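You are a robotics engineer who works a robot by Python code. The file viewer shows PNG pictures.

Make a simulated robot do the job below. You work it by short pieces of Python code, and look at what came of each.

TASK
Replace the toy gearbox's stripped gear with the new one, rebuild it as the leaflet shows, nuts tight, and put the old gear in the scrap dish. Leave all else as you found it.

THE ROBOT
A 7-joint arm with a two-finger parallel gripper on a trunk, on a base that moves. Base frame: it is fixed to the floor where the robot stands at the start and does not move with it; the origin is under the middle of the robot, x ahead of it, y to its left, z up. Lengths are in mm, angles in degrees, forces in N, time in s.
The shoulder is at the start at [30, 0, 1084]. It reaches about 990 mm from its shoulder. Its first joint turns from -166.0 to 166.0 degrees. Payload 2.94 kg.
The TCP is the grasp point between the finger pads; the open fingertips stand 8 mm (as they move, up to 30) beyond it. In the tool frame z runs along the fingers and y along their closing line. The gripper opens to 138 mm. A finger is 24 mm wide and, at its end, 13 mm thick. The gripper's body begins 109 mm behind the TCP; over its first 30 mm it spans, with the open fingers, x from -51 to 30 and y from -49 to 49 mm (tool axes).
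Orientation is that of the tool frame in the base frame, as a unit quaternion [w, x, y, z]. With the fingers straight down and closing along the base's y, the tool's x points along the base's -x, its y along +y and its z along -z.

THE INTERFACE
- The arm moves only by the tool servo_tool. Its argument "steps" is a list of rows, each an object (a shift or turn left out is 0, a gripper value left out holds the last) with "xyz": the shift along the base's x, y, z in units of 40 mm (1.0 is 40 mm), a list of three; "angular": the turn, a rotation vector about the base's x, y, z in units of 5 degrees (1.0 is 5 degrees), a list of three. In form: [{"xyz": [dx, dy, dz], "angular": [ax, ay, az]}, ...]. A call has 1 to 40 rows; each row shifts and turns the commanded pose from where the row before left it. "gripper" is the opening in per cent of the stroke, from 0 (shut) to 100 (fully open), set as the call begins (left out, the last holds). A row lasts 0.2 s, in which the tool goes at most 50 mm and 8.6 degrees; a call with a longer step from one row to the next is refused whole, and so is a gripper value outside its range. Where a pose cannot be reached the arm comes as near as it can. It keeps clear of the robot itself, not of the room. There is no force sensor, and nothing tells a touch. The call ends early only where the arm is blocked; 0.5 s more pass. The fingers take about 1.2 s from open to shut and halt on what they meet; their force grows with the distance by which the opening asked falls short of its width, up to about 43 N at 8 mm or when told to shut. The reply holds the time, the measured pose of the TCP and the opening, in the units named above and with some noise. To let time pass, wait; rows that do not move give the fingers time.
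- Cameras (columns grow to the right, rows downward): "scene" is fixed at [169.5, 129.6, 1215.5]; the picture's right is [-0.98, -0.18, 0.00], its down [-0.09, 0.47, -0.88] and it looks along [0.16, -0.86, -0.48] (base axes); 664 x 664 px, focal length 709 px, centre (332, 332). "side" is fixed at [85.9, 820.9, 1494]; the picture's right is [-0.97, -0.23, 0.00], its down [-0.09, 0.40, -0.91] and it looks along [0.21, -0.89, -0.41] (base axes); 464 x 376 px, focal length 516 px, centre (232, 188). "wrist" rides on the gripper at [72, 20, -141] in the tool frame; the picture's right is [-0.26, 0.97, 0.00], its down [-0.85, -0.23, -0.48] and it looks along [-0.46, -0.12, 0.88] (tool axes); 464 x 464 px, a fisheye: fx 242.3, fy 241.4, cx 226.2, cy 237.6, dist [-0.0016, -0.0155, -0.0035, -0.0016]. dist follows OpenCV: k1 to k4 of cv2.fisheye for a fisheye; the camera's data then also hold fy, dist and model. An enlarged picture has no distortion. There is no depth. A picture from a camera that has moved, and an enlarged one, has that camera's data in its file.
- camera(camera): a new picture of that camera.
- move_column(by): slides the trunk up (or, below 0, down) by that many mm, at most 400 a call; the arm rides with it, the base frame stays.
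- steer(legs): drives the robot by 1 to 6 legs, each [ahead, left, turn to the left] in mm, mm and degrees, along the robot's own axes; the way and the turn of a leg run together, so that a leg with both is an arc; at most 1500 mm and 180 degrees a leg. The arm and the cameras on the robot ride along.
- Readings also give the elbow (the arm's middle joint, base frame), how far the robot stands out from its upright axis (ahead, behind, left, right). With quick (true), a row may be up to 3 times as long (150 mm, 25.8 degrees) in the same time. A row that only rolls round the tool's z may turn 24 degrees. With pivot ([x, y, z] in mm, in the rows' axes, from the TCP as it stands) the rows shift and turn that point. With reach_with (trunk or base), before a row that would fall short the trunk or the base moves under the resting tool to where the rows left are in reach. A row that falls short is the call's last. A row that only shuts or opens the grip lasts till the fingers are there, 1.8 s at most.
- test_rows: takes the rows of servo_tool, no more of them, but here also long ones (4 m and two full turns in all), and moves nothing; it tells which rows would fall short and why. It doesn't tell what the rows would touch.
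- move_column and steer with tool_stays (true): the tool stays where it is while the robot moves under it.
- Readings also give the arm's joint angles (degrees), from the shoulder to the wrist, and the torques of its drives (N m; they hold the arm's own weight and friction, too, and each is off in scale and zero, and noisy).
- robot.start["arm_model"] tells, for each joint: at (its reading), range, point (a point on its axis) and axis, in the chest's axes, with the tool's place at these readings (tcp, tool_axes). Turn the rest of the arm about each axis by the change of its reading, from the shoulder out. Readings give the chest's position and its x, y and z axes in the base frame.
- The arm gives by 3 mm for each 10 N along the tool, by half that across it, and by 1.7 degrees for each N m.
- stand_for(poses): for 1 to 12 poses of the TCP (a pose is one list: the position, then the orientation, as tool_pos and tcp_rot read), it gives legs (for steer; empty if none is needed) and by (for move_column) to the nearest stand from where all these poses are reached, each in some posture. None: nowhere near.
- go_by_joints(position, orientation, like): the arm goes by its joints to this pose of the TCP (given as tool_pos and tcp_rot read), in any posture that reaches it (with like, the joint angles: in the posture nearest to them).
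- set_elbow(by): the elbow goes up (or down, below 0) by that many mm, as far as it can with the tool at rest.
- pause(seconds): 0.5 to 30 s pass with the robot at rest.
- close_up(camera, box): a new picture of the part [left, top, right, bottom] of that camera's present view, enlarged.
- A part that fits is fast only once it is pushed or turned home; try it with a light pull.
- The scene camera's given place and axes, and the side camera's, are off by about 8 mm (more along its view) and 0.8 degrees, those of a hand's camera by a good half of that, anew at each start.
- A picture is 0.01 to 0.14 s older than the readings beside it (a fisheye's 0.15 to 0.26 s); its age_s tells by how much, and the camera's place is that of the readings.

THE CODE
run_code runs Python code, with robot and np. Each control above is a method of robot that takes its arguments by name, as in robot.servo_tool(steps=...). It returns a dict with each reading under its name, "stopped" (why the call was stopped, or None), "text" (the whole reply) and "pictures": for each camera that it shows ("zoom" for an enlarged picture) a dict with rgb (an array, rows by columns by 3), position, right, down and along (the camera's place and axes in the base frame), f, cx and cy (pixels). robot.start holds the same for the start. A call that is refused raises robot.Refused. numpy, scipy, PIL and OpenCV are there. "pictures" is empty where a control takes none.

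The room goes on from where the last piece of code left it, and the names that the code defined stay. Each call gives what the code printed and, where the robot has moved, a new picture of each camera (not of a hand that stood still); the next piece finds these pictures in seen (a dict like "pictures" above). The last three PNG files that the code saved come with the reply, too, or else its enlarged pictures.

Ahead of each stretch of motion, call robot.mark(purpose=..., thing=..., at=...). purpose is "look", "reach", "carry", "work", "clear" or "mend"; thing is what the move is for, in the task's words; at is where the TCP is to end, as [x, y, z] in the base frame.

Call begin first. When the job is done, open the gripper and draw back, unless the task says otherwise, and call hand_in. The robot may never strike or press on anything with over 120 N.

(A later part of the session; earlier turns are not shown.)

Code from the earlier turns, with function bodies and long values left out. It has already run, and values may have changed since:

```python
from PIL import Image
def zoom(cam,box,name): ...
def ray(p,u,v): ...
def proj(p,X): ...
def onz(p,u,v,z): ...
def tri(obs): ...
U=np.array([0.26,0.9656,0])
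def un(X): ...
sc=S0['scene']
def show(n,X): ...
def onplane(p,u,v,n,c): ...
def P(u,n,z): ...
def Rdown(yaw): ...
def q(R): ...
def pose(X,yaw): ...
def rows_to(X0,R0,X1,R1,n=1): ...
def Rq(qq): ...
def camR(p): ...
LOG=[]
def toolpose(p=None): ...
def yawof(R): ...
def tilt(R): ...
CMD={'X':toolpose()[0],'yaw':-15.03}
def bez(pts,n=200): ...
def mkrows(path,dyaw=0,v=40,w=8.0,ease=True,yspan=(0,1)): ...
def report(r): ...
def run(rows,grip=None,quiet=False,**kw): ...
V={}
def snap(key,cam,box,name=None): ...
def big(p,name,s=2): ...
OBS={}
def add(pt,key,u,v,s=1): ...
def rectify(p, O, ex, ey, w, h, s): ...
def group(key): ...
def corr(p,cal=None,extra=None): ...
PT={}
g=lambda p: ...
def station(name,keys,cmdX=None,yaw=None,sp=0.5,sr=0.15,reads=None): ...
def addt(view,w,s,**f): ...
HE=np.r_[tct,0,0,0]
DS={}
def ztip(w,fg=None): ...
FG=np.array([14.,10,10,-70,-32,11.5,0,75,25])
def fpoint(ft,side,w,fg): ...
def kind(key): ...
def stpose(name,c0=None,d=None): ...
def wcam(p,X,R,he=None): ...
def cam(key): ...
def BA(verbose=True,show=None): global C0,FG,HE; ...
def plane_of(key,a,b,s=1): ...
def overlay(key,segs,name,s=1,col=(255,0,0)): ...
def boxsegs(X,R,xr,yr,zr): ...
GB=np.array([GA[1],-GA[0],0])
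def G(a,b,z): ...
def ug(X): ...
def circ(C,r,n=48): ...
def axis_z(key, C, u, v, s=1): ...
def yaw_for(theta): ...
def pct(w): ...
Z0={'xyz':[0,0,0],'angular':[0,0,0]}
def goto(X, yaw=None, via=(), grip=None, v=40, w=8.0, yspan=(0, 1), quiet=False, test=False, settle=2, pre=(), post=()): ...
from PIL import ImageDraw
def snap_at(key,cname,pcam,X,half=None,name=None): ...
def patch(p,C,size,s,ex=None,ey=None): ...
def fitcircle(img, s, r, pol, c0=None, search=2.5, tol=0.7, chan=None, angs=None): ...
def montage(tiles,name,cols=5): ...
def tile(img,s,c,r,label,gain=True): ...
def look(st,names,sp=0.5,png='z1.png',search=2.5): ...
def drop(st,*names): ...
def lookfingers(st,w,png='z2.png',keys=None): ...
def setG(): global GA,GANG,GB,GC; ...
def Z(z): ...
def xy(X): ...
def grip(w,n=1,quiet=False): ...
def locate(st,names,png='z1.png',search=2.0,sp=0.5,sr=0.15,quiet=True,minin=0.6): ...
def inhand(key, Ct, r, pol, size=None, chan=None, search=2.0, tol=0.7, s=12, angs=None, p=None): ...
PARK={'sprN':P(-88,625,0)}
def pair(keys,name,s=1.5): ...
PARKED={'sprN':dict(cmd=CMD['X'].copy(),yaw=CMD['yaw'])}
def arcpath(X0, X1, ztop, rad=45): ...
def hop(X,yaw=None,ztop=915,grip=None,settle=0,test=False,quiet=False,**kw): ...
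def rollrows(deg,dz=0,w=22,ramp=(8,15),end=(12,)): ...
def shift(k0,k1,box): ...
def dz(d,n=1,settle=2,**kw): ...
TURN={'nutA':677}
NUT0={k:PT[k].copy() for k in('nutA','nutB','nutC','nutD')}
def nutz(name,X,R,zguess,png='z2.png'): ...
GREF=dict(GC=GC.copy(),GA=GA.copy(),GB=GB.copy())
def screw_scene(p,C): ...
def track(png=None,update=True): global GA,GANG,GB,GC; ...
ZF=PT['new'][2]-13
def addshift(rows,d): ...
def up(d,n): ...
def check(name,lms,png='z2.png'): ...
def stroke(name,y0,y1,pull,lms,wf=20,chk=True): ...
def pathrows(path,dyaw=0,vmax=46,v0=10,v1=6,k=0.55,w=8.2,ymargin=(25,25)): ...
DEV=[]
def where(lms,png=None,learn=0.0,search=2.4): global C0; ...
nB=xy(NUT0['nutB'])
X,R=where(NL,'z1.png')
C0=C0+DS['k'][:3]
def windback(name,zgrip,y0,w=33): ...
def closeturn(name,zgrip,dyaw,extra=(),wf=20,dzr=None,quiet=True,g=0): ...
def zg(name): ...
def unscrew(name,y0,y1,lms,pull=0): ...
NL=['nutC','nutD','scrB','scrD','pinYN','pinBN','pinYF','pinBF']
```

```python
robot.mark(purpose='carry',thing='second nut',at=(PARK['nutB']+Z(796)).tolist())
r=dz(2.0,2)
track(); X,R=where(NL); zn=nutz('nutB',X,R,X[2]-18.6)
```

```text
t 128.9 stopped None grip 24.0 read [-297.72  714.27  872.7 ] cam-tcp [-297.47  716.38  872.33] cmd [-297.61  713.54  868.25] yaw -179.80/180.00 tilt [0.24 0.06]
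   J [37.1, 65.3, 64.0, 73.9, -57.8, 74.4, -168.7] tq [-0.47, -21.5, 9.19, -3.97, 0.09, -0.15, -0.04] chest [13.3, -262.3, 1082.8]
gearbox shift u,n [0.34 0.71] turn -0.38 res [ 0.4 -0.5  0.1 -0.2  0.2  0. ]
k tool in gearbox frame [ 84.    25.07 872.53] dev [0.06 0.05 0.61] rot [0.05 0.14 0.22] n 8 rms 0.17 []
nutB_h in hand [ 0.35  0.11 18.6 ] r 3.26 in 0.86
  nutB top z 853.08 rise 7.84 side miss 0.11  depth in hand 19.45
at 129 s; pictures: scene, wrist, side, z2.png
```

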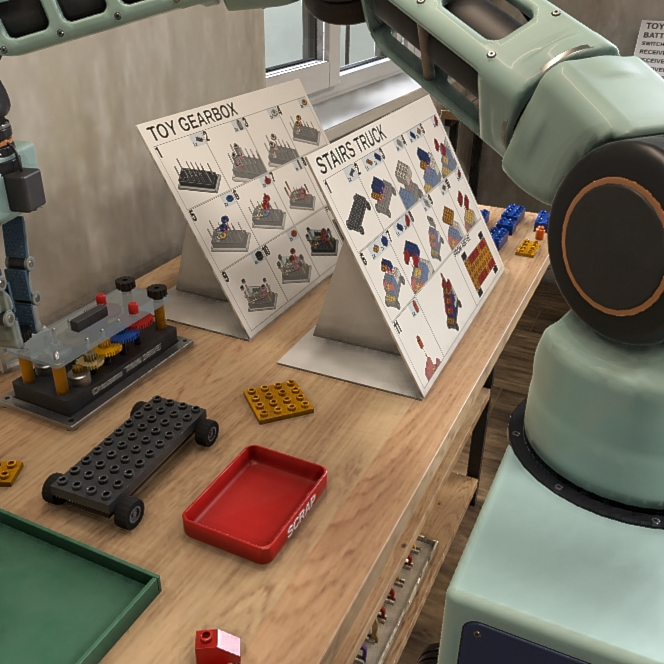

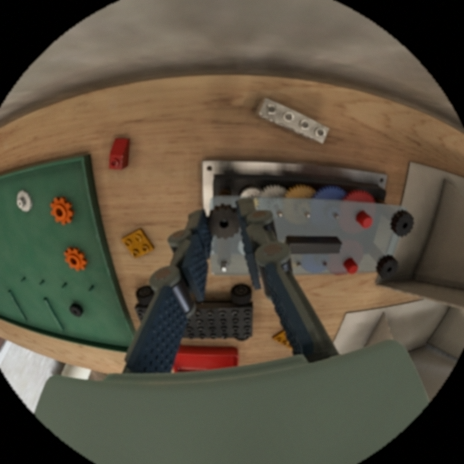

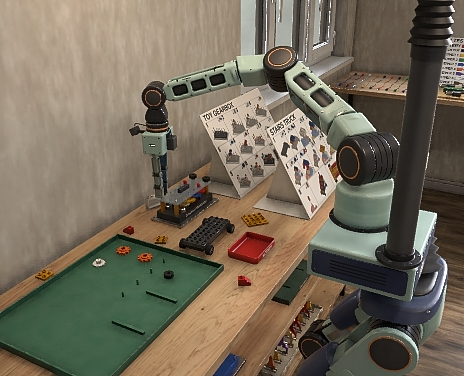

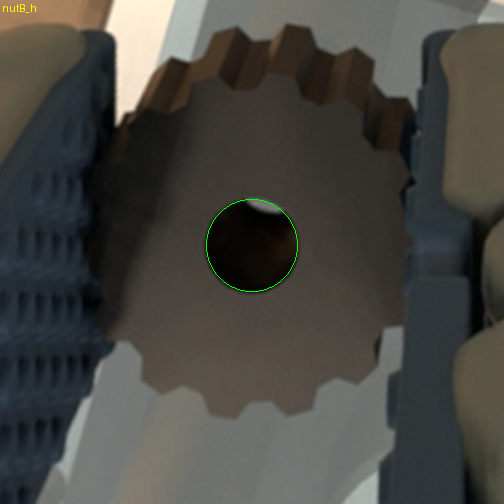

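```python
C0=C0+0.7*DS['k'][:3]; DS['k'][:3]*=0.3
Xk,Rk=stpose('k')
p=snap('leafk','wrist',[330,130,464,330]); pk=wcam(p,Xk,Rk)
e0,e1=P(-530,572,763),P(-528,720.5,1024)
overlay(pk,[[e0,e0+(e1-e0)*.5,e0+(e1-e0)*.8],[P(-530,572,762),P(-527,762,762)]],'z1.png',2)
def clearance(C,ztcp,yaw):
    R=Rdown(yaw); X=xy(C)+Z(ztcp); t=np.linspace(0,1,60)[:,None]; E=e0+(e1-e0)*t
    E=np.vstack([E-U*d for d in (0,10,20,35,50)]); Lc=R.inv().apply(E-X)
    def box(lo,hi): return np.linalg.norm(np.maximum(np.maximum(np.array(lo)-Lc,Lc-np.array(hi)),0),axis=1).min()
    return np.linalg.norm(Lc-[83,24,-156],axis=1).min()-22, min(box([-30,-49,-175],[30,49,-109]),box([-51,-20,-175],[-30,20,-109])), box([30,0,-165],[75,25,-145])
for n in('nutC','nutD'):
    print(n,[(y,np.round(clearance(NUT0[n],866,y)).astype(int).tolist()) for y in list(range(-220,-170,10))+list(range(-160,20,30))+list(range(20,100,10))])
```

```text
nutC [(-220, [-11, 21, 9]), (-210, [3, 14, 21]), (-200, [18, 13, 33]), (-190, [32, 17, 42]), (-180, [46, 20, 49]), (-160, [73, 19, 61]), (-130, [106, 16, 81]), (-100, [130, 15, 98]), (-70, [141, 17, 106]), (-40, [138, 21, 101]), (-10, [124, 17, 92]), (20, [103, 19, 79]), (30, [94, 15, 75]), (40, [85, 12, 70]), (50, [76, 16, 64]), (60, [65, 22, 56]), (70, [54, 29, 48]), (80, [41, 36, 37]), (90, [28, 39, 26])]
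nutD [(-220, [36, 5, 29]), (-210, [47, 10, 34]), (-200, [58, 13, 41]), (-190, [68, 12, 47]), (-180, [78, 8, 54]), (-160, [95, 5, 67]), (-130, [115, 8, 84]), (-100, [126, 10, 92]), (-70, [125, 10, 88]), (-40, [112, 5, 79]), (-10, [90, 12, 65]), (20, [62, 5, 49]), (30, [52, 9, 41]), (40, [42, 17, 32]), (50, [33, 24, 23]), (60, [22, 29, 14]), (70, [10, 32, 5]), (80, [-2, 31, 0]), (90, [-14, 25, 0])]
at 129 s; pictures: z1.png
```

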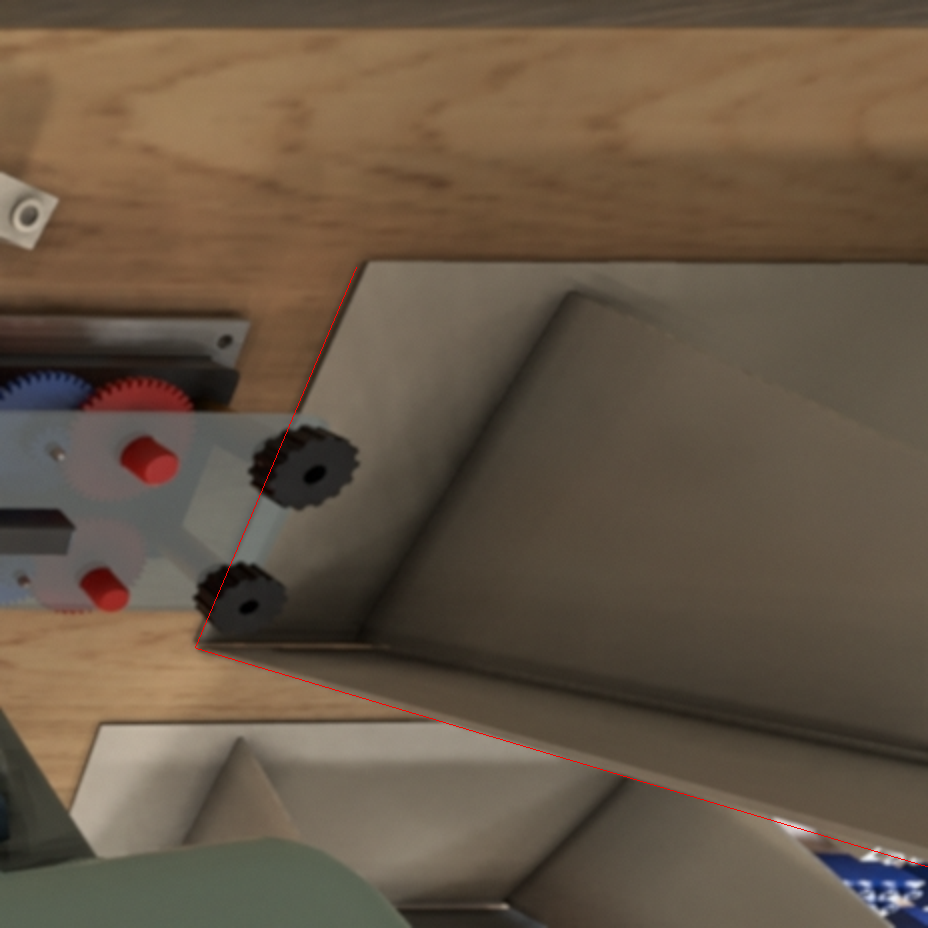

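```python
def parknut(name,depth,yaw=-15):
    r=hop(PARK[name]+Z(ZF+15+depth-0.4),yaw,ztop=912,v0=6,v1=4,settle=1)
    C1,rr,t1=inhand(name+'_p',[0,0,depth],3.25,1,size=36,s=12)
    robot.mark(purpose='clear',thing=name,at=(CMD['X']+C0).tolist())
    r=grip(33,3,quiet=True)
    C2,rr,t2=inhand(name+'_p2',[0,0,depth],3.25,1,size=36,s=12)
    PARKED[name]=dict(X=CMD['X']+C0,yaw=CMD['yaw'],C=C2); montage([t1,t2],'z1.png')
parknut('nutB',19.3)
```

```text
t 135.2 stopped None grip 24.0 read [-45.3  464.45 795.7 ] cam-tcp [-46.38 462.2  795.39] cmd [-44.97 462.61 792.56] yaw -14.40/-15.00 tilt [0.02 0.05]
   J [-8.7, 35.4, 25.1, 121.3, -30.3, 29.2, 55.9] tq [-0.51, -16.59, 3.33, -3.84, 0.05, -0.14, -0.03] chest [12.2, -262.0, 1083.6]
nutB_p in hand [ 0.02 -0.03 19.3 ] r 3.34 in 0.79
nutB_p2 in hand [ 0.24  0.13 19.3 ] r 3.33 in 0.92
at 136 s; pictures: scene, wrist, side, z1.png
```

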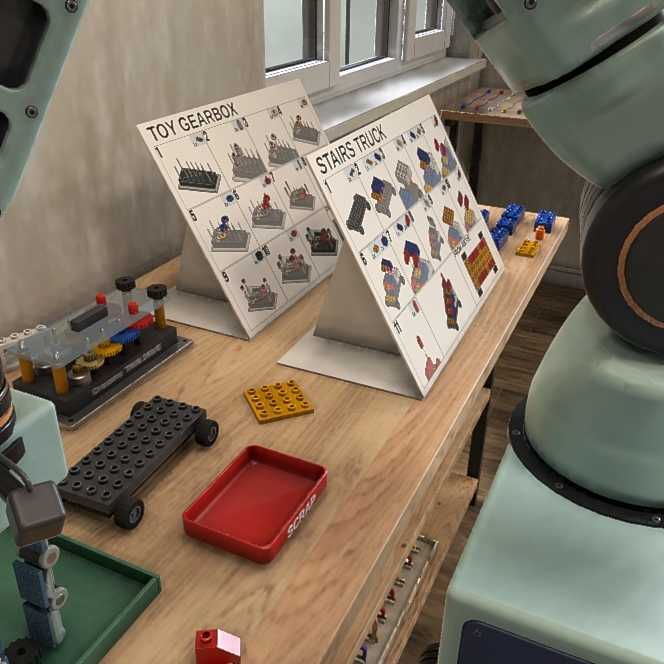

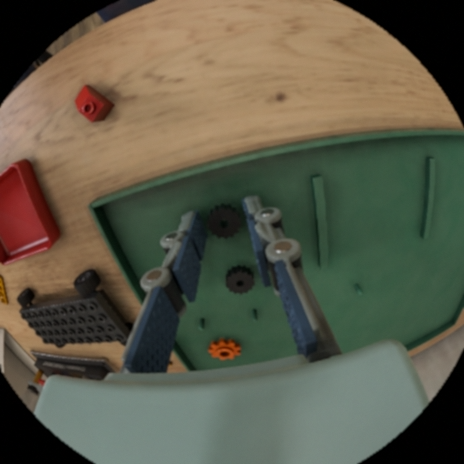

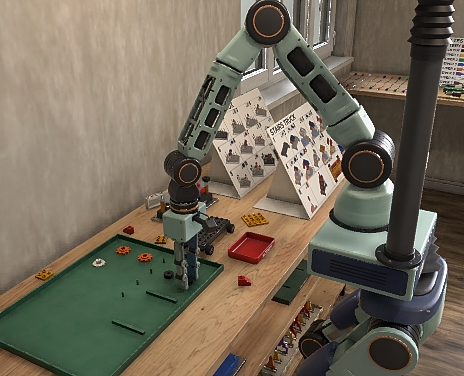

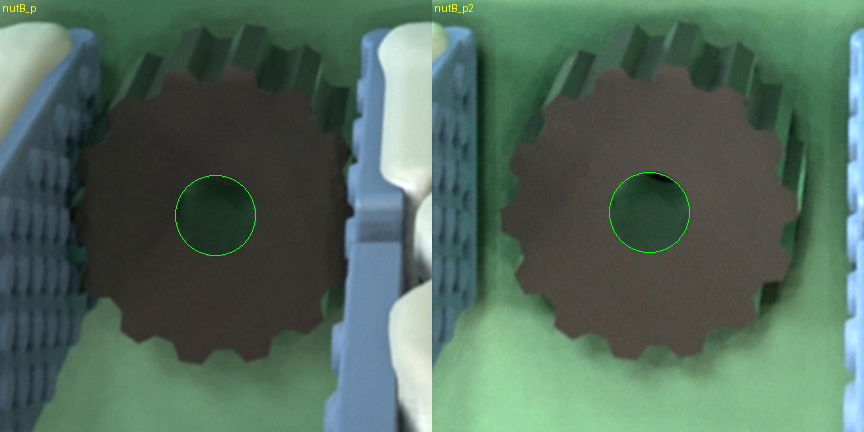

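```python
nC=xy(NUT0['nutC']); TURN['nutC']=0
robot.mark(purpose='reach',thing='third nut',at=(nC+Z(863.9)).tolist())
r=hop(nC+Z(863.9),-198,ztop=912,settle=2)
NL=['nutD','scrB','scrD','pinWN','pinYN','pinBN','pinWF','pinYF','pinBF']
track(); X,R=where(NL,'z1.png',learn=1); nutz('nutC',X,R,845.2,None)
```

```text
t 142.3 stopped None grip 33.0 read [-465.36  662.06  864.  ] cam-tcp [-465.76  663.7   865.49] cmd [-464.78  661.06  859.81] yaw 162.34/-198.00 tilt [ 0.15 -0.08]
   J [13.7, 47.1, -12.5, 78.4, 11.1, 55.7, 153.9] tq [-0.93, -21.62, -0.41, -6.56, 0.1, -0.17, -0.06] chest [13.8, -262.1, 1084.8]
gearbox shift u,n [0.34 0.72] turn -0.38 res [ 0.6 -0.7  0.1 -0.2  0.3 -0.1]
nutD [-1.32  1.4 ] r 2.70 in 0.64 False
k tool in gearbox frame [-83.73 -25.96 863.75] dev [ 0.22 -0.97 -0.15] rot [0.15 0.2  0.48] n 8 rms 0.28 []
nutC_h in hand [ 1.12  0.44 18.55] r 3.29 in 0.94
  nutC top z 844.91 rise -0.31 side miss 0.16  depth in hand 18.84
at 142 s; pictures: scene, wrist, side, z1.png
```

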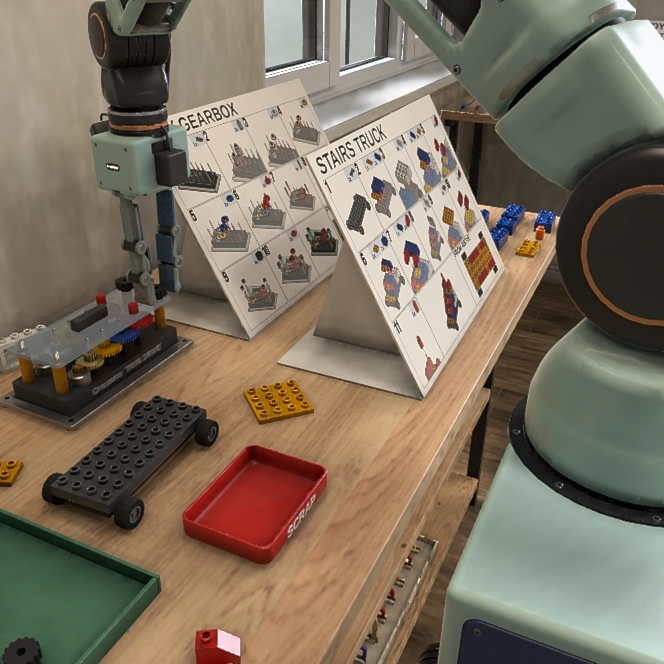

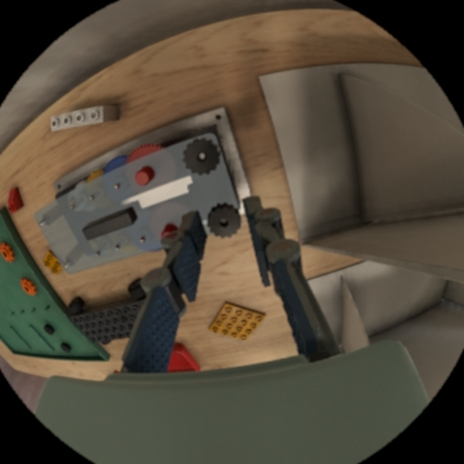

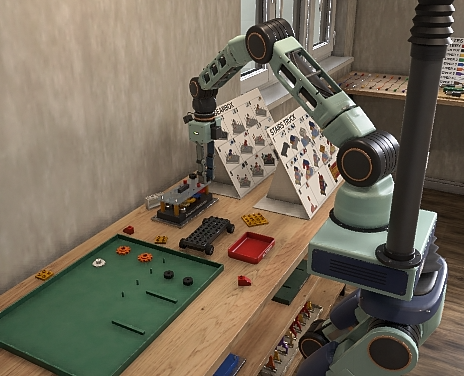

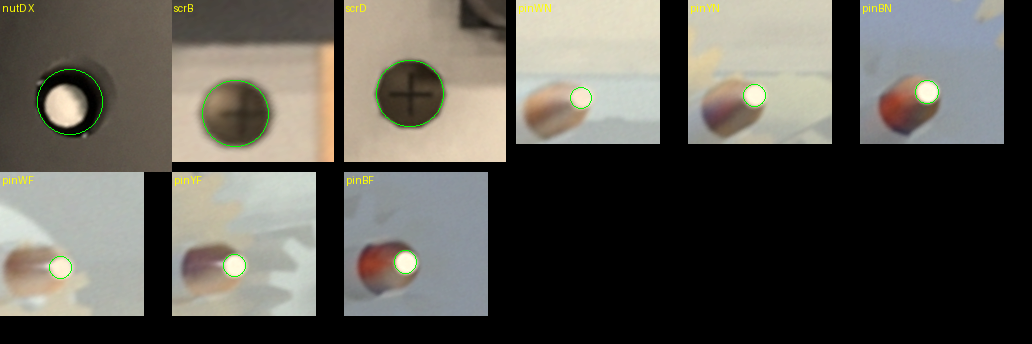

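```python
def closeturn(name,zgrip,dyaw,extra=(),wf=20,dzr=None,quiet=True,g=0):
    d=xy(NUT0[name])+Z(zgrip)-C0-CMD['X']; row={'xyz':(d/40).tolist(),'angular':[0,0,0]}
    if abs(d@Rdown(CMD['yaw']).apply([1,0,0]))>0.6 or abs(d[2])>1.2: run([row],quiet=True); pre=[Z0]
    else: pre=[row,Z0,Z0] if np.linalg.norm(d)>0.35 else [Z0]
    r=run(pre+rollrows(dyaw,dyaw/360 if dzr is None else dzr,w=wf,ramp=(10,),end=(10,))+list(extra),grip=g,quiet=quiet)
    TURN[name]+=dyaw; return r
robot.mark(purpose='work',thing='third nut',at=(nC+Z(868)).tolist())
closeturn('nutC',zg('nutC'),278,quiet=False)
p=snap('tmp','scene',[80,70,240,230]); X,R=CMD['X']+C0,Rdown(CMD['yaw'])
c=X+R.apply([83,24,-156]); vr=sc['right'];vd=sc['down']
overlay(corr(p),[[c+22*(vr*np.cos(t)+vd*np.sin(t)) for t in np.linspace(0,6.29,40)],[e0+(e1-e0)*.6,e1]],'z1.png',1)
print(clearance(NUT0['nutC'],866,96))
```

```text
t 147.0 stopped None grip 24.4 read [-464.17  663.4   866.5 ] cam-tcp [-467.27  663.15  865.57] cmd [-465.01  662.04  860.65] yaw 80.53/80.00 tilt [-0.08  0.01]
   J [49.0, 56.3, 48.0, 77.9, -43.0, 64.7, -91.1] tq [-0.31, -23.13, 7.69, -7.91, -0.58, -0.44, -0.02] chest [12.8, -263.2, 1082.6]
(np.float64(20.207253179248752), np.float64(39.05646958608363), np.float64(20.006526893428077))
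at 147 s; pictures: scene, wrist, side, z1.png
```

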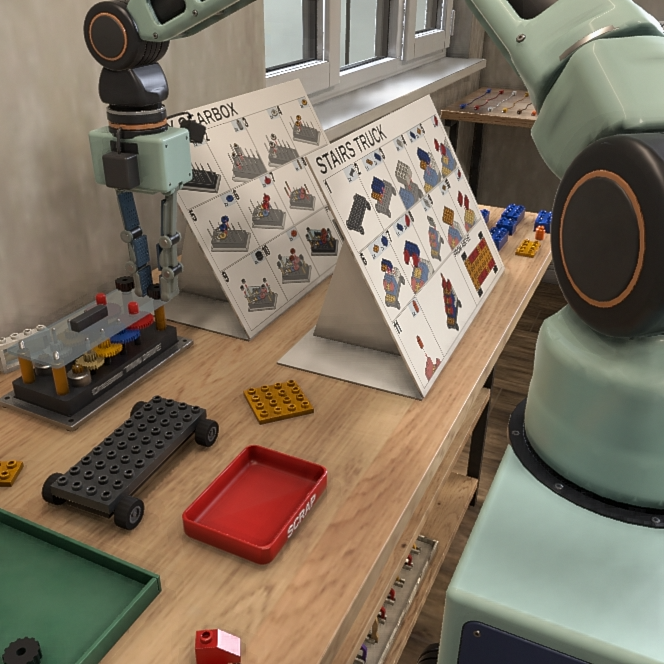

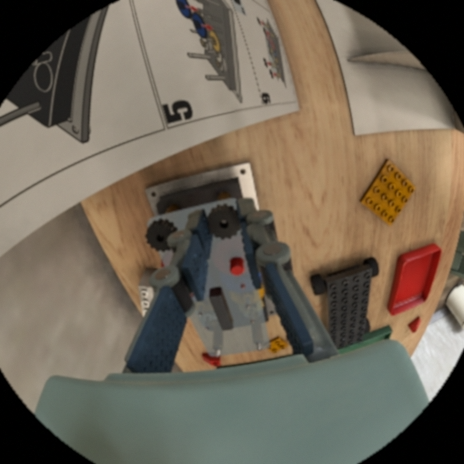

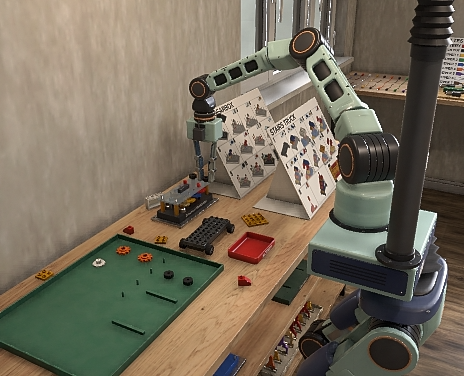

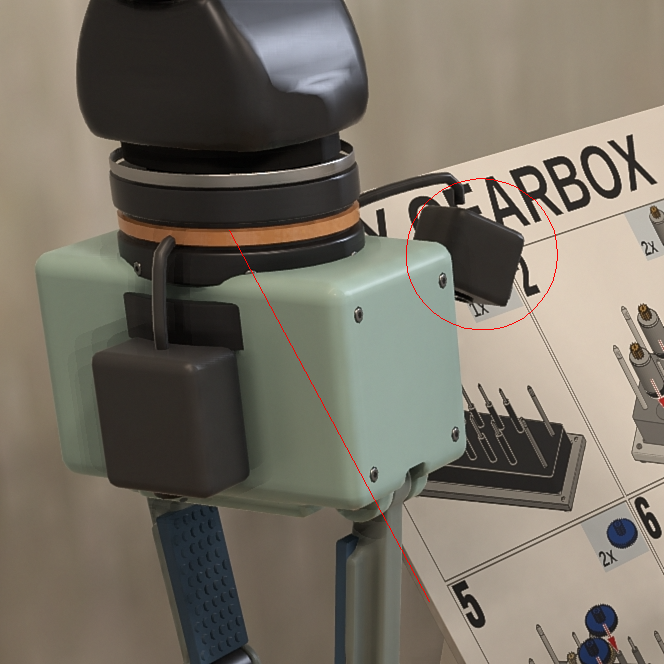

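```python
NL=['scrB','scrD','pinWN','pinYN','pinBN','pinWF','pinYF','pinBF']
def unscrew(name,y0,y1,lms,pull=0):
    if y0 is not None:
        windback(name,zg(name),y0); track(); X,R=where(lms,learn=1); z=nutz(name,X,R,X[2]-18.6,png=None)
        assert abs(z-NUT0[name][2]-TURN[name]/360)<0.8
    ex=(up(pull,2)+[Z0]*2) if pull else ()
    closeturn(name,zg(name),y1-CMD['yaw'],ex,quiet=not pull)
    print(name,'turns %.2f'%(TURN[name]/360))
for i in range(3): unscrew('nutC',-201,97,NL)
unscrew('nutC',-201,97,NL,pull=2.5)
track(); X,R=where(['nutD','scrC','scrD','pinWN','pinYN','pinBN','pinWF','pinYF','pinBF'],'z1.png'); nutz('nutC',X,R,X[2]-18.6)
```

```text
t 150.5 stopped None grip 33.6 read [-464.85  663.58  865.  ] cam-tcp [-467.36  664.27  866.9 ] cmd [-465.01  662.04  860.65] yaw 159.45/-201.00 tilt [0.11 0.14]
   J [13.9, 47.2, -12.2, 77.6, 10.9, 56.4, 157.1] tq [-0.4, -22.26, 0.09, -6.61, 0.0, -0.17, -0.13] chest [13.8, -261.2, 1084.5]
gearbox shift u,n [0.35 0.71] turn -0.39 res [ 0.6 -0.6  0.  -0.3  0.4 -0.1]
k tool in gearbox frame [-84.4  -24.64 865.02] dev [-0.46  0.31  0.43] rot [0.21 0.27 0.89] n 8 rms 0.33 []
nutC_h in hand [ 0.02 -0.19 18.6 ] r 3.26 in 0.81
  nutC top z 845.69 rise 0.47 side miss 0.06  depth in hand 19.33
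nutC turns 1.60
t 159.4 stopped None grip 33.3 read [-465.33  662.57  867.4 ] cam-tcp [-465.74  664.49  867.06] cmd [-464.54  661.7   861.05] yaw 159.60/-201.00 tilt [0.17 0.04]
   J [13.8, 47.0, -12.3, 77.9, 10.9, 56.3, 157.0] tq [-0.17, -21.94, -0.22, -7.03, 0.01, -0.11, -0.08] chest [11.7, -261.8, 1084.5]
gearbox shift u,n [0.33 0.71] turn -0.38 res [ 0.5 -0.6  0.1 -0.2  0.3 -0.1]
k tool in gearbox frame [-84.13 -25.01 866.43] dev [-0.21 -0.02  1.01] rot [0.02 0.19 0.55] n 8 rms 0.25 []
nutC_h in hand [ 0.57  0.19 18.6 ] r 3.26 in 0.85
  nutC top z 846.53 rise 1.31 side miss 0.14  depth in hand 19.90
nutC turns 2.43
t 167.5 stopped None grip 33.3 read [-465.16  662.42  867.3 ] cam-tcp [-465.38  664.71  867.5 ] cmd [-464.35  661.73  860.87] yaw 159.64/-201.00 tilt [ 0.1  -0.27]
   J [13.5, 47.0, -12.5, 78.1, 10.9, 56.0, 157.1] tq [-0.67, -21.63, -0.19, -7.17, 0.06, -0.05, -0.05] chest [13.2, -262.6, 1085.2]
gearbox shift u,n [0.33 0.72] turn -0.38 res [ 0.7 -0.8  0.1 -0.3  0.3 -0.1]
k tool in gearbox frame [-83.3  -25.37 866.41] dev [ 0.64 -0.37  0.16] rot [0.06 0.11 0.37] n 8 rms 0.17 []
nutC_h in hand [ 0.64  0.82 18.6 ] r 3.28 in 0.85
  nutC top z 847.33 rise 2.11 side miss 0.12  depth in hand 19.08
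nutC turns 3.26
t 175.9 stopped None grip 33.1 read [-465.8   664.66  868.5 ] cam-tcp [-465.45  665.65  869.18] cmd [-464.99  662.1   861.53] yaw 159.64/-201.00 tilt [0.18 0.22]
   J [13.5, 47.0, -12.9, 77.5, 11.4, 56.8, 156.6] tq [-0.04, -22.25, -0.34, -6.64, 0.0, -0.2, -0.13] chest [13.4, -260.8, 1083.8]
gearbox shift u,n [0.33 0.7 ] turn -0.40 res [ 0.6 -0.6  0.1 -0.2  0.4 -0.1]
k tool in gearbox frame [-83.93 -24.02 867.94] dev [0.02 0.93 0.86] rot [0.13 0.32 0.85] n 8 rms 0.22 []
nutC_h in hand [-0.4  0.4 18.6] r 3.23 in 0.88
  nutC top z 848.19 rise 2.97 side miss 0.06  depth in hand 19.75
t 181.3 stopped None grip 24.5 read [-465.59  663.16  870.6 ] cam-tcp [-467.93  663.12  871.76] cmd [-464.99  661.14  864.  ] yaw 97.86/97.00 tilt [0.09 0.03]
   J [50.6, 57.3, 51.4, 77.8, -45.6, 66.4, -107.2] tq [-0.99, -20.77, 7.57, -4.93, 0.11, -0.15, -0.01] chest [13.4, -260.8, 1084.3]
nutC turns 4.08
gearbox shift u,n [0.33 0.7 ] turn -0.40 res [ 0.5 -0.5  0.  -0.2  0.4 -0.2]
k tool in gearbox frame [-85.01 -25.56 871.7 ] dev [-1.09 -0.58  1.3 ] rot [-0.04  0.55  0.55] n 9 rms 7.02 [('scrC', [-0.1, -2.8]), ('pinYN', [3.1, -5.6]), ('pinBN', [2.2, -5.2]), ('pinWF', [0.0, -16.4]), ('pinYF', [-8.8, 0.2]), ('pinBF', [-21.4, 0.3])]
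nutC_h in hand [ 0.42  0.06 18.61] r 3.26 in 0.96
  nutC top z 850.53 rise 5.31 side miss 0.59  depth in hand 21.17
at 181 s; pictures: scene, wrist, side, z1.png, z2.png
```

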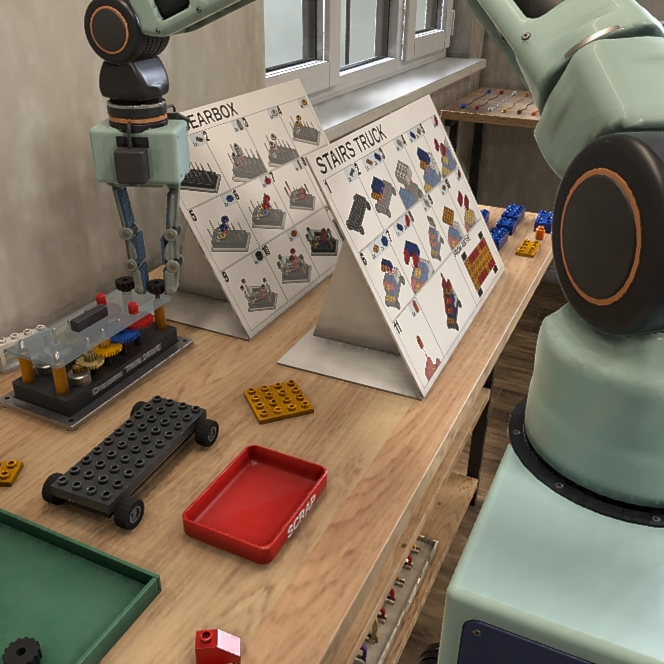

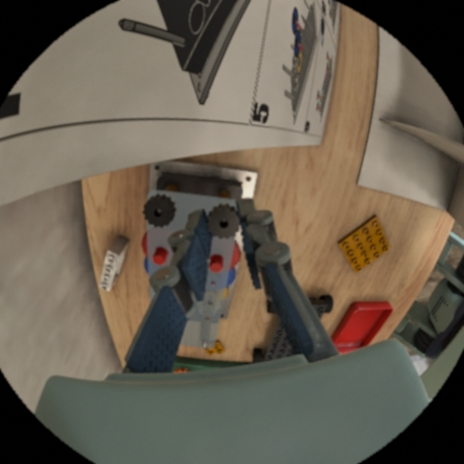

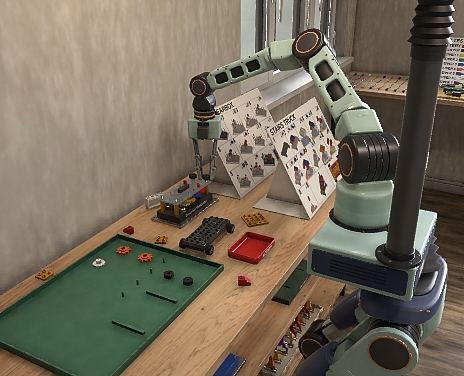

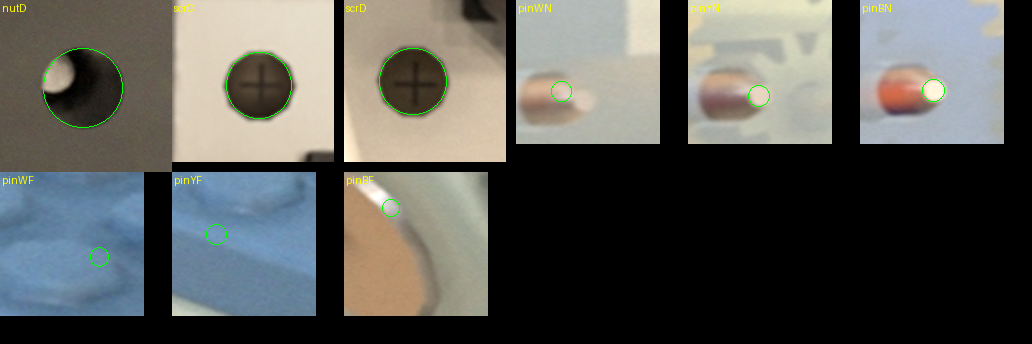

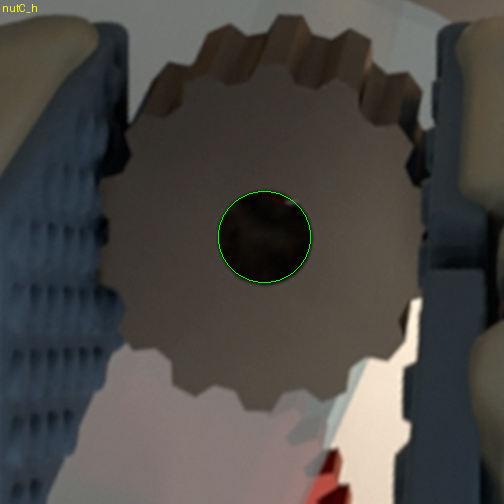

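```python
def hidden(X,R,Pw,w,margin=3.0):
    a=HE[:3]; b=R.inv().apply(Pw-X); L=a+(b-a)*np.linspace(0,1,400)[:,None]; zt=ztip(w); x,y,z=np.abs(L[:,0]),np.abs(L[:,1]),L[:,2]; m=margin
    h=(x<12+m)&(y>w/2-m)&(y<w/2+14+m)&(z<zt+m)&(z>zt-80)
    for zj in (zt+FG[3],zt+FG[4]): h|=(x<13.5+m)&(np.hypot(y-w/2-14.3,z-zj)<9.5+m)
    t=np.clip((zt+FG[3]-z)/FG[7],0,1); h|=(x<12+m)&(z<=zt+FG[3])&(z>-115)&(np.abs(y-((w/2+12)*(1-t)+30*t))<12+m)
    h|=(x<30+m)&(y<49+m)&(z<-107)
    uv=proj(wcam(V['w3'],X,R),Pw)[0]
    return h.any() or np.hypot(uv[0]-226,uv[1]-237)>215
def where(lms,png=None,learn=0.0,search=2.4):
    global C0
    X,R=CMD['X']+C0,Rdown(CMD['yaw']); vis=[n for n in lms if not hidden(X,R,PT[n],LOG[-1][8])]
    X,R=locate('k',vis,png=png,search=search)
    for n in vis: OBS.get(n,{}).pop('k_'+n,None)
    d=DS['k'][:3].copy(); DEV.append((LOG[-1][0],CMD['yaw'],un(C0+d)))
    C0=C0+learn*d; DS['k'][:3]-=learn*d
    return X,R
X,R=where(['nutD','scrC','scrD','pinYN','pinBN','pinWF','pinYF','pinBF'],search=3); nutz('nutC',X,R,X[2]-18.6,None)
p=snap('tmp','scene',[80,260,191,371]); c=NUT0['nutC']
overlay(corr(p),[circ(c+Z(4.08),3.25),circ(c+Z(4.08),12.2)],'z1.png',1)
```

```text
k tool in gearbox frame [-84.34 -25.35 871.1 ] dev [-0.41 -0.37  0.7 ] rot [ 0.01 -0.06  0.38] n 3 rms 1.76 [('scrD', [-0.0, 4.3])]
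nutC_h in hand [ 0.48  0.03 18.6 ] r 3.26 in 0.96
  nutC top z 850.73 rise 5.51 side miss 0.30  depth in hand 20.37
at 181 s; pictures: z1.png
```

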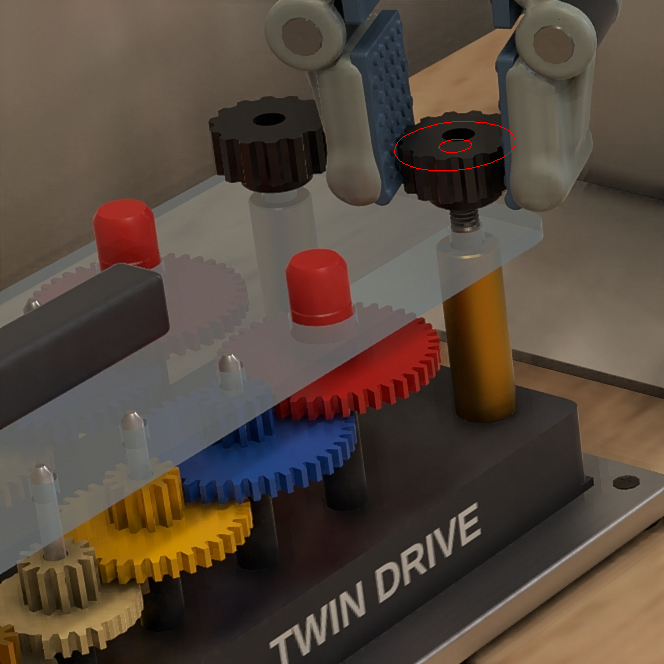

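```python
C0=C0+Z(0.6)
robot.mark(purpose='carry',thing='third nut',at=(PARK['nutC']+Z(796.7)).tolist())
parknut('nutC',19.3)
print([(y,np.round(clearance(NUT0['nutD'],866,y)).astype(int).tolist()) for y in (-215,-210,-205,50,55,60)])
nD=xy(NUT0['nutD']); TURN['nutD']=0
hop(nD+Z(863.9),-205,ztop=912,test=True)
```

```text
t 185.6 stopped None grip 24.5 read [-96.83 519.23 795.7 ] cam-tcp [-97.81 517.76 796.85] cmd [-97.19 517.72 789.65] yaw -14.25/-15.00 tilt [-0.35 -0.06]
   J [1.3, 38.6, 26.4, 115.4, -30.6, 33.1, 45.6] tq [-0.66, -17.17, 3.43, -3.9, 0.0, -0.11, 0.03] chest [13.6, -260.8, 1084.3]
nutC_p in hand [ 0.06 -0.04 19.3 ] r 3.35 in 0.88
nutC_p2 in hand [ 0.29  0.05 19.3 ] r 3.34 in 0.93
[(-215, [42, 7, 31]), (-210, [47, 9, 34]), (-205, [53, 11, 37]), (50, [33, 24, 23]), (55, [27, 26, 19]), (60, [22, 28, 14])]
28 every row is in reach
[-97.19 517.72 802.41]
[-97.19 517.72 822.41]
[-97.6  517.94 842.79]
[-101.35  519.9   862.7 ]
[-109.86  524.37  880.59]
[-122.99  531.26  894.46]
[-139.07  539.7   903.64]
[-156.49  548.84  908.94]
[-174.41  558.24  911.45]
[-192.46  567.71  912.  ]
[-210.53  577.19  912.  ]
[-228.59  586.66  912.  ]
[-246.66  596.14  912.  ]
[-264.72  605.62  912.  ]
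[-282.79  615.1   912.  ]
[-300.85  624.58  912.  ]
[-318.92  634.06  912.  ]
[-336.98  643.53  912.  ]
[-355.05  653.01  912.  ]
[-373.11  662.49  912.  ]
[-391.18  671.97  912.  ]
[-409.24  681.45  912.  ]
[-427.31  690.92  911.96]
[-445.11  700.26  908.92]
[-460.    708.07  897.94]
[-465.67  711.05  879.14]
[-465.76  711.1   865.08]
[-465.76  711.1   856.89]
at 187 s; pictures: scene, wrist, side, z1.png
```

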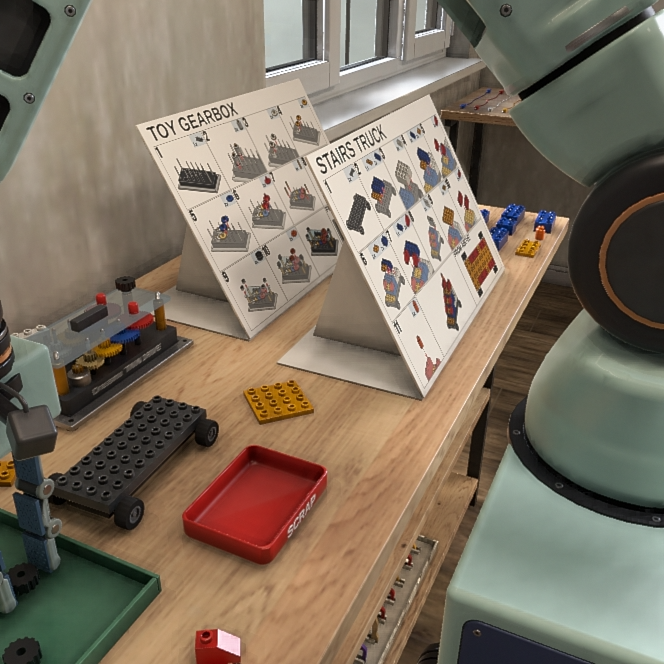

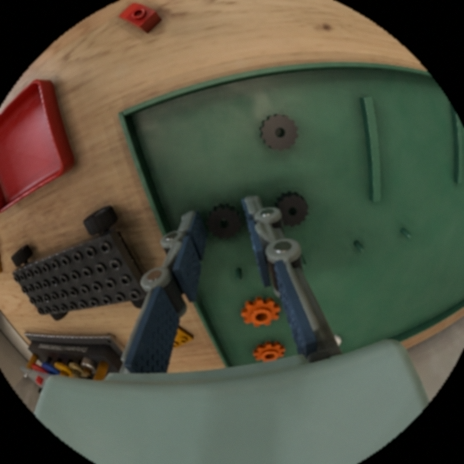

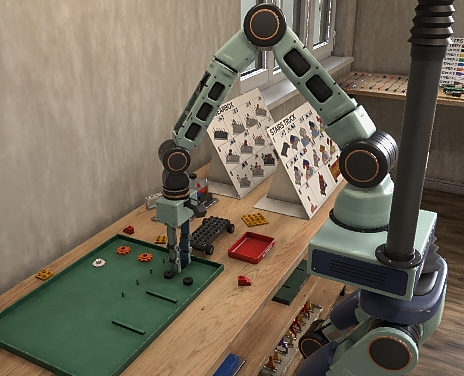

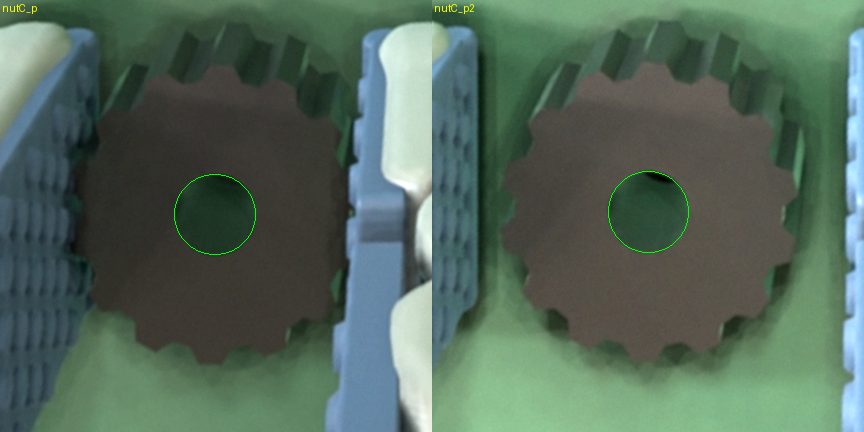

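```python
def hop(X,yaw=None,ztop=915,grip=None,settle=0,test=False,quiet=False,post=(),**kw):
    dy=0 if yaw is None else yaw-CMD['yaw']
    rows=pathrows(arcpath(CMD['X']+C0,X,ztop),dy,**kw)+list(post)+[Z0]*settle
    t=robot.test_rows(steps=rows[:40])['text']
    if test or not t.startswith('every'):
        print(len(rows),t); print([np.round(un(p)).astype(int).tolist() for p in np.cumsum([r['xyz'] for r in rows],0)*40+CMD['X']+C0])
        if not test: raise RuntimeError('not in reach')
        return
    return run(rows,grip=grip,quiet=quiet)
snap('leafref','scene',[215,250,326,361])
robot.mark(purpose='reach',thing='fourth nut',at=(nD+Z(863.9)).tolist())
r=hop(nD+Z(863.9),-200,ztop=912,settle=2)
NL=['scrA','scrB','scrC','scrD','pinWN','pinYN','pinBN','pinWF','pinYF','pinBF']
track(); X,R=where([n for n in NL if n not in('scrA','scrC')],'z1.png',learn=1); nutz('nutD',X,R,845.2,None)
robot.mark(purpose='work',thing='fourth nut',at=(nD+Z(868)).tolist())
closeturn('nutD',zg('nutD'),245,quiet=False)
snap('tmp','scene',[215,250,326,361]); print('leaflet shift',shift('leafref','tmp',(100,100,400,400)))
```

```text
t 192.9 stopped None grip 32.7 read [-465.29  713.1   862.8 ] cam-tcp [-467.49  713.65  864.24] cmd [-465.76  711.1   856.89] yaw 160.80/-200.00 tilt [ 0.01 -0.2 ]
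   J [13.8, 54.9, -11.6, 62.9, 10.5, 63.2, 158.8] tq [-0.72, -24.3, -0.69, -7.38, 0.12, -0.19, -0.08] chest [13.4, -260.7, 1083.6]
gearbox shift u,n [0.34 0.7 ] turn -0.40 res [ 0.5 -0.6  0.  -0.1  0.3 -0.2]
k tool in gearbox frame [-84.36  24.42 862.82] dev [-0.39 -0.56 -1.08] rot [0.15 0.07 0.62] n 5 rms 0.20 []
nutD_h in hand [ 0.47 -0.34 17.62] r 3.28 in 0.81
  nutD top z 845.38 rise 0.18 side miss 0.11  depth in hand 17.44
t 196.7 stopped None grip 24.3 read [-464.97  713.53  863.7 ] cam-tcp [-467.41  712.61  864.57] cmd [-465.36  711.67  858.56] yaw 46.09/45.00 tilt [ 0.09 -0.05]
   J [38.1, 59.4, 37.4, 63.1, -34.4, 67.5, -63.4] tq [-0.3, -24.9, 6.35, -7.98, -0.18, 0.03, -0.11] chest [13.6, -260.8, 1084.2]
leaflet shift [-0.  0.  1.]
at 197 s; pictures: scene, wrist, side, z1.png
```

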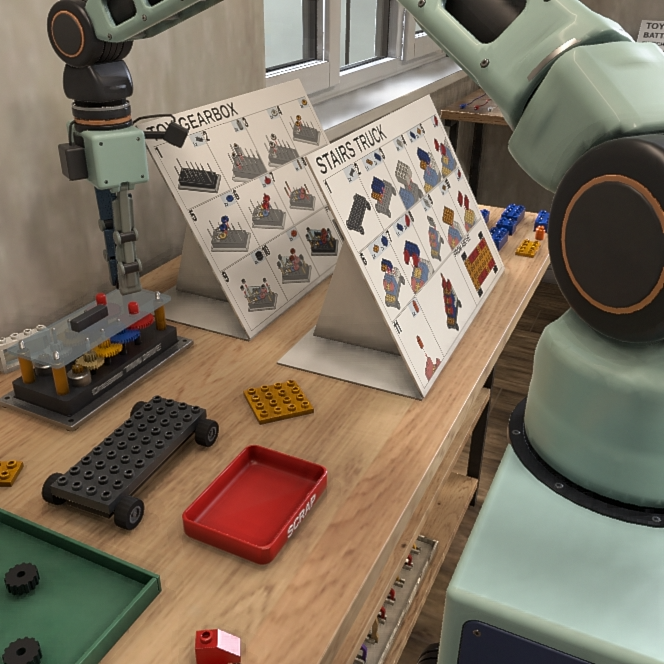

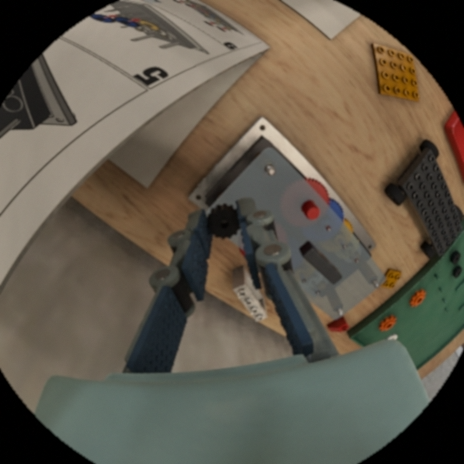

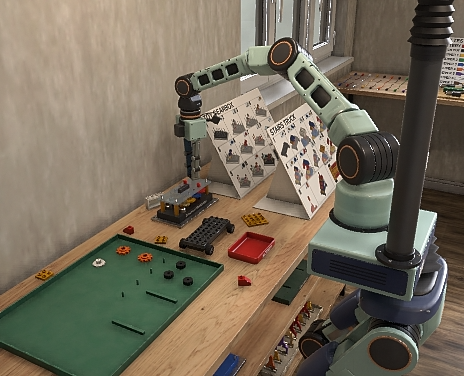

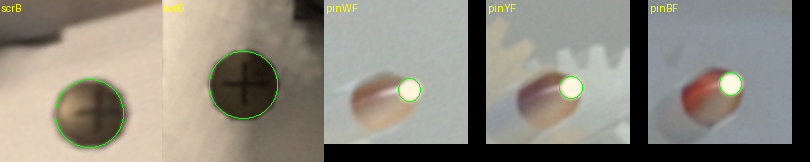

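```python
import io,contextlib
def brief(f,*a,keep=('turns','top z','tool in','refused'),**k):
    b=io.StringIO()
    try:
        with contextlib.redirect_stdout(b): out=f(*a,**k)
    except BaseException:
        print(b.getvalue()); raise
    print('\n'.join(l[:170] for l in b.getvalue().splitlines() if any(x in l for x in keep))); return out
NL=['scrB','scrD','pinWN','pinYN','pinBN','pinWF','pinYF','pinBF']
for i in range(4): brief(unscrew,'nutD',-200,45,NL)
brief(unscrew,'nutD',-200,46,NL,pull=2.5)
track(); X,R=where(['scrC','scrD','pinYN','pinBN','pinWN'],search=3); nutz('nutD',X,R,X[2]-18.6,None)
snap('tmp','scene',[215,250,326,361]); print('leaflet shift',shift('leafref','tmp',(100,100,400,400)))
p=snap('tmp','scene',[80,260,191,371]); c=NUT0['nutD']
overlay(corr(p),[circ(c+Z(4.08),3.25),circ(c+Z(4.08),12.2),circ(c+Z(4.08-15),6.5)],'z1.png',1)
```

```text
k tool in gearbox frame [-84.15  24.33 864.33] dev [-0.23 -0.65 -0.16] rot [-0.29  0.29  0.61] n 4 rms 5.49 [('pinWF', [-7.9, 0.2]), ('pinYF', [4.2, -10.7]), ('pinBF', [0
  nutD top z 845.24 rise 0.03 side miss 0.07  depth in hand 19.09
nutD turns 1.36
k tool in gearbox frame [-83.17  24.9  866.86] dev [ 0.78 -0.08  1.69] rot [-0.45  0.32  1.07] n 4 rms 0.25 []
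  nutD top z 847.32 rise 2.12 side miss 0.20  depth in hand 19.53
nutD turns 2.04
k tool in gearbox frame [-84.46  25.07 865.67] dev [-0.53  0.12 -0.18] rot [-0.04  0.12  0.71] n 5 rms 0.18 []
  nutD top z 847.26 rise 2.05 side miss 0.08  depth in hand 18.41
nutD turns 2.72
k tool in gearbox frame [-83.4   25.12 868.03] dev [0.55 0.16 1.5 ] rot [0.03 0.27 0.47] n 5 rms 0.15 []
  nutD top z 847.87 rise 2.67 side miss 0.09  depth in hand 20.15
nutD turns 3.40
k tool in gearbox frame [-84.39  24.41 867.11] dev [-0.45 -0.58 -0.1 ] rot [-0.4   0.28  1.14] n 4 rms 0.27 []
  nutD top z 849.35 rise 4.14 side miss 0.20  depth in hand 17.76
nutD turns 4.09
gearbox shift u,n [0.27 0.74] turn -0.39 res [ 0.6 -0.7  0.1 -0.2  0.2 -0.1]
k tool in gearbox frame [-84.16  26.   872.05] dev [-0.21  1.01  1.66] rot [-0.12  0.2   0.74] n 5 rms 0.48 []
nutD_h in hand [-0.86  0.12 18.6 ] r 3.33 in 0.72
  nutD top z 856.35 rise 11.15 side miss 0.50  depth in hand 15.69
leaflet shift [-0.  0.  1.]
at 236 s; pictures: scene, wrist, side, z1.png
```

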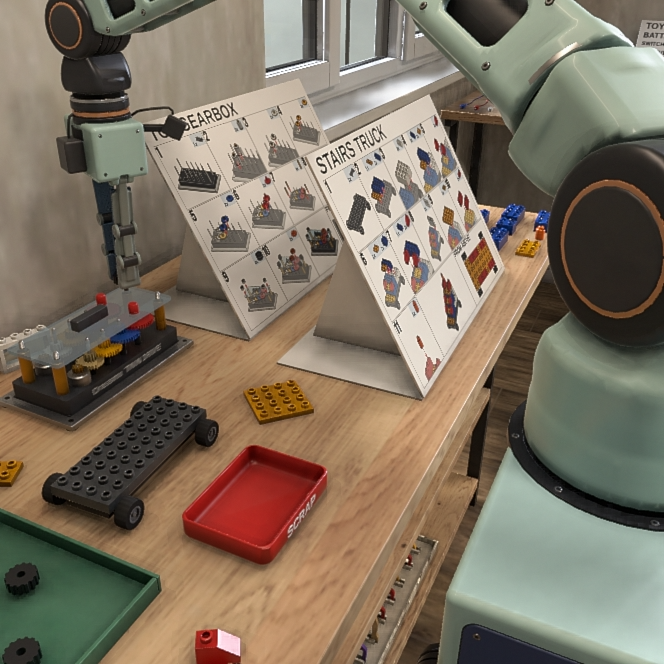

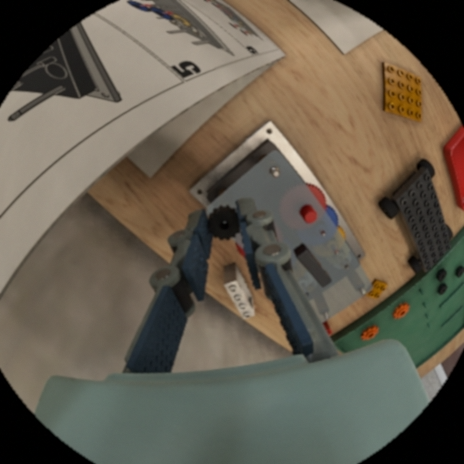

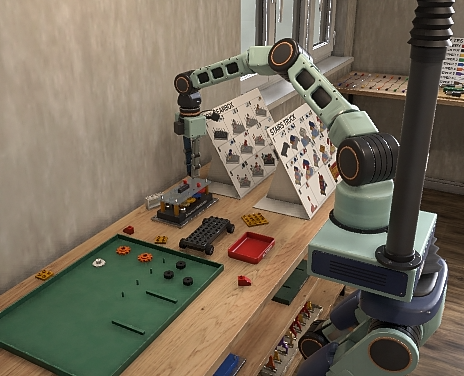

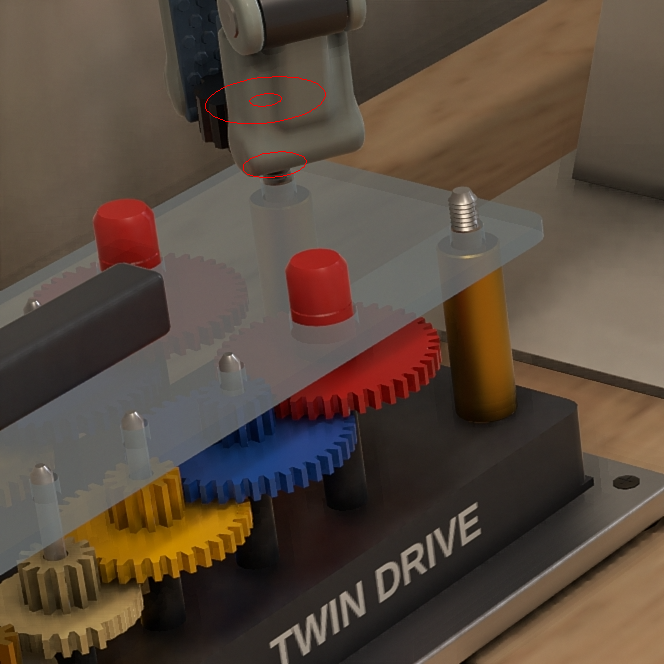

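```python
C0=C0+Z(1.2)+GB*0.5
robot.mark(purpose='carry',thing='fourth nut',at=(PARK['nutD']+Z(796.4)).tolist())
parknut('nutD',18.9)
def G0(a,b,z): return GREF['GC']+GREF['GA']*a+GREF['GB']*b+Z(z)
def gbox(Gf,ar,br,zr):
    S=[]
    for b in br:
        for z in zr: S.append([Gf(a,b,z) for a in ar])
    for a in ar:
        for z in zr: S.append([Gf(a,b,z) for b in br])
        for b in br: S.append([Gf(a,b,z) for z in zr])
    return S
S=gbox(G0,(-15,37),(-5,5),(830.3,842.3))+gbox(G0,(-94,94),(-37,37),(826.3,830.3))
overlay('z2',S,'z2.png',1); 
im=patch(cam('w3c'),G0(10,0,842.3),80,8,GREF['GA'],GREF['GB']); t=Image.fromarray(im); d=ImageDraw.Draw(t)
for a in range(-30,51,10): d.line([(320+8*(a-10),300),(320+8*(a-10),340)],fill=(255,0,0)); d.text((322+8*(a-10),342),str(a),fill=(255,255,0))
for b in (-5,0,5): d.line([(0,320+8*b),(640,320+8*b)],fill=(0,255,0))
t.save('z3.png')
```

```text
t 239.5 stopped None grip 24.4 read [-97.19 464.03 796.6 ] cam-tcp [-99.13 462.79 796.95] cmd [-96.94 463.83 786.37] yaw -14.08/-15.00 tilt [-0.12  0.03]
   J [-1.0, 33.6, 25.5, 125.5, -31.5, 27.2, 50.3] tq [-0.72, -14.94, 2.97, -3.24, -0.03, -0.19, -0.1] chest [13.1, -260.7, 1084.1]
nutD_p in hand [-1.05  0.07 18.9 ] r 3.35 in 0.88
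nutD_p2 in hand [-1.03  0.09 18.9 ] r 3.34 in 0.96
at 240 s; pictures: scene, wrist, side, z1.png, z2.png, z3.png
```

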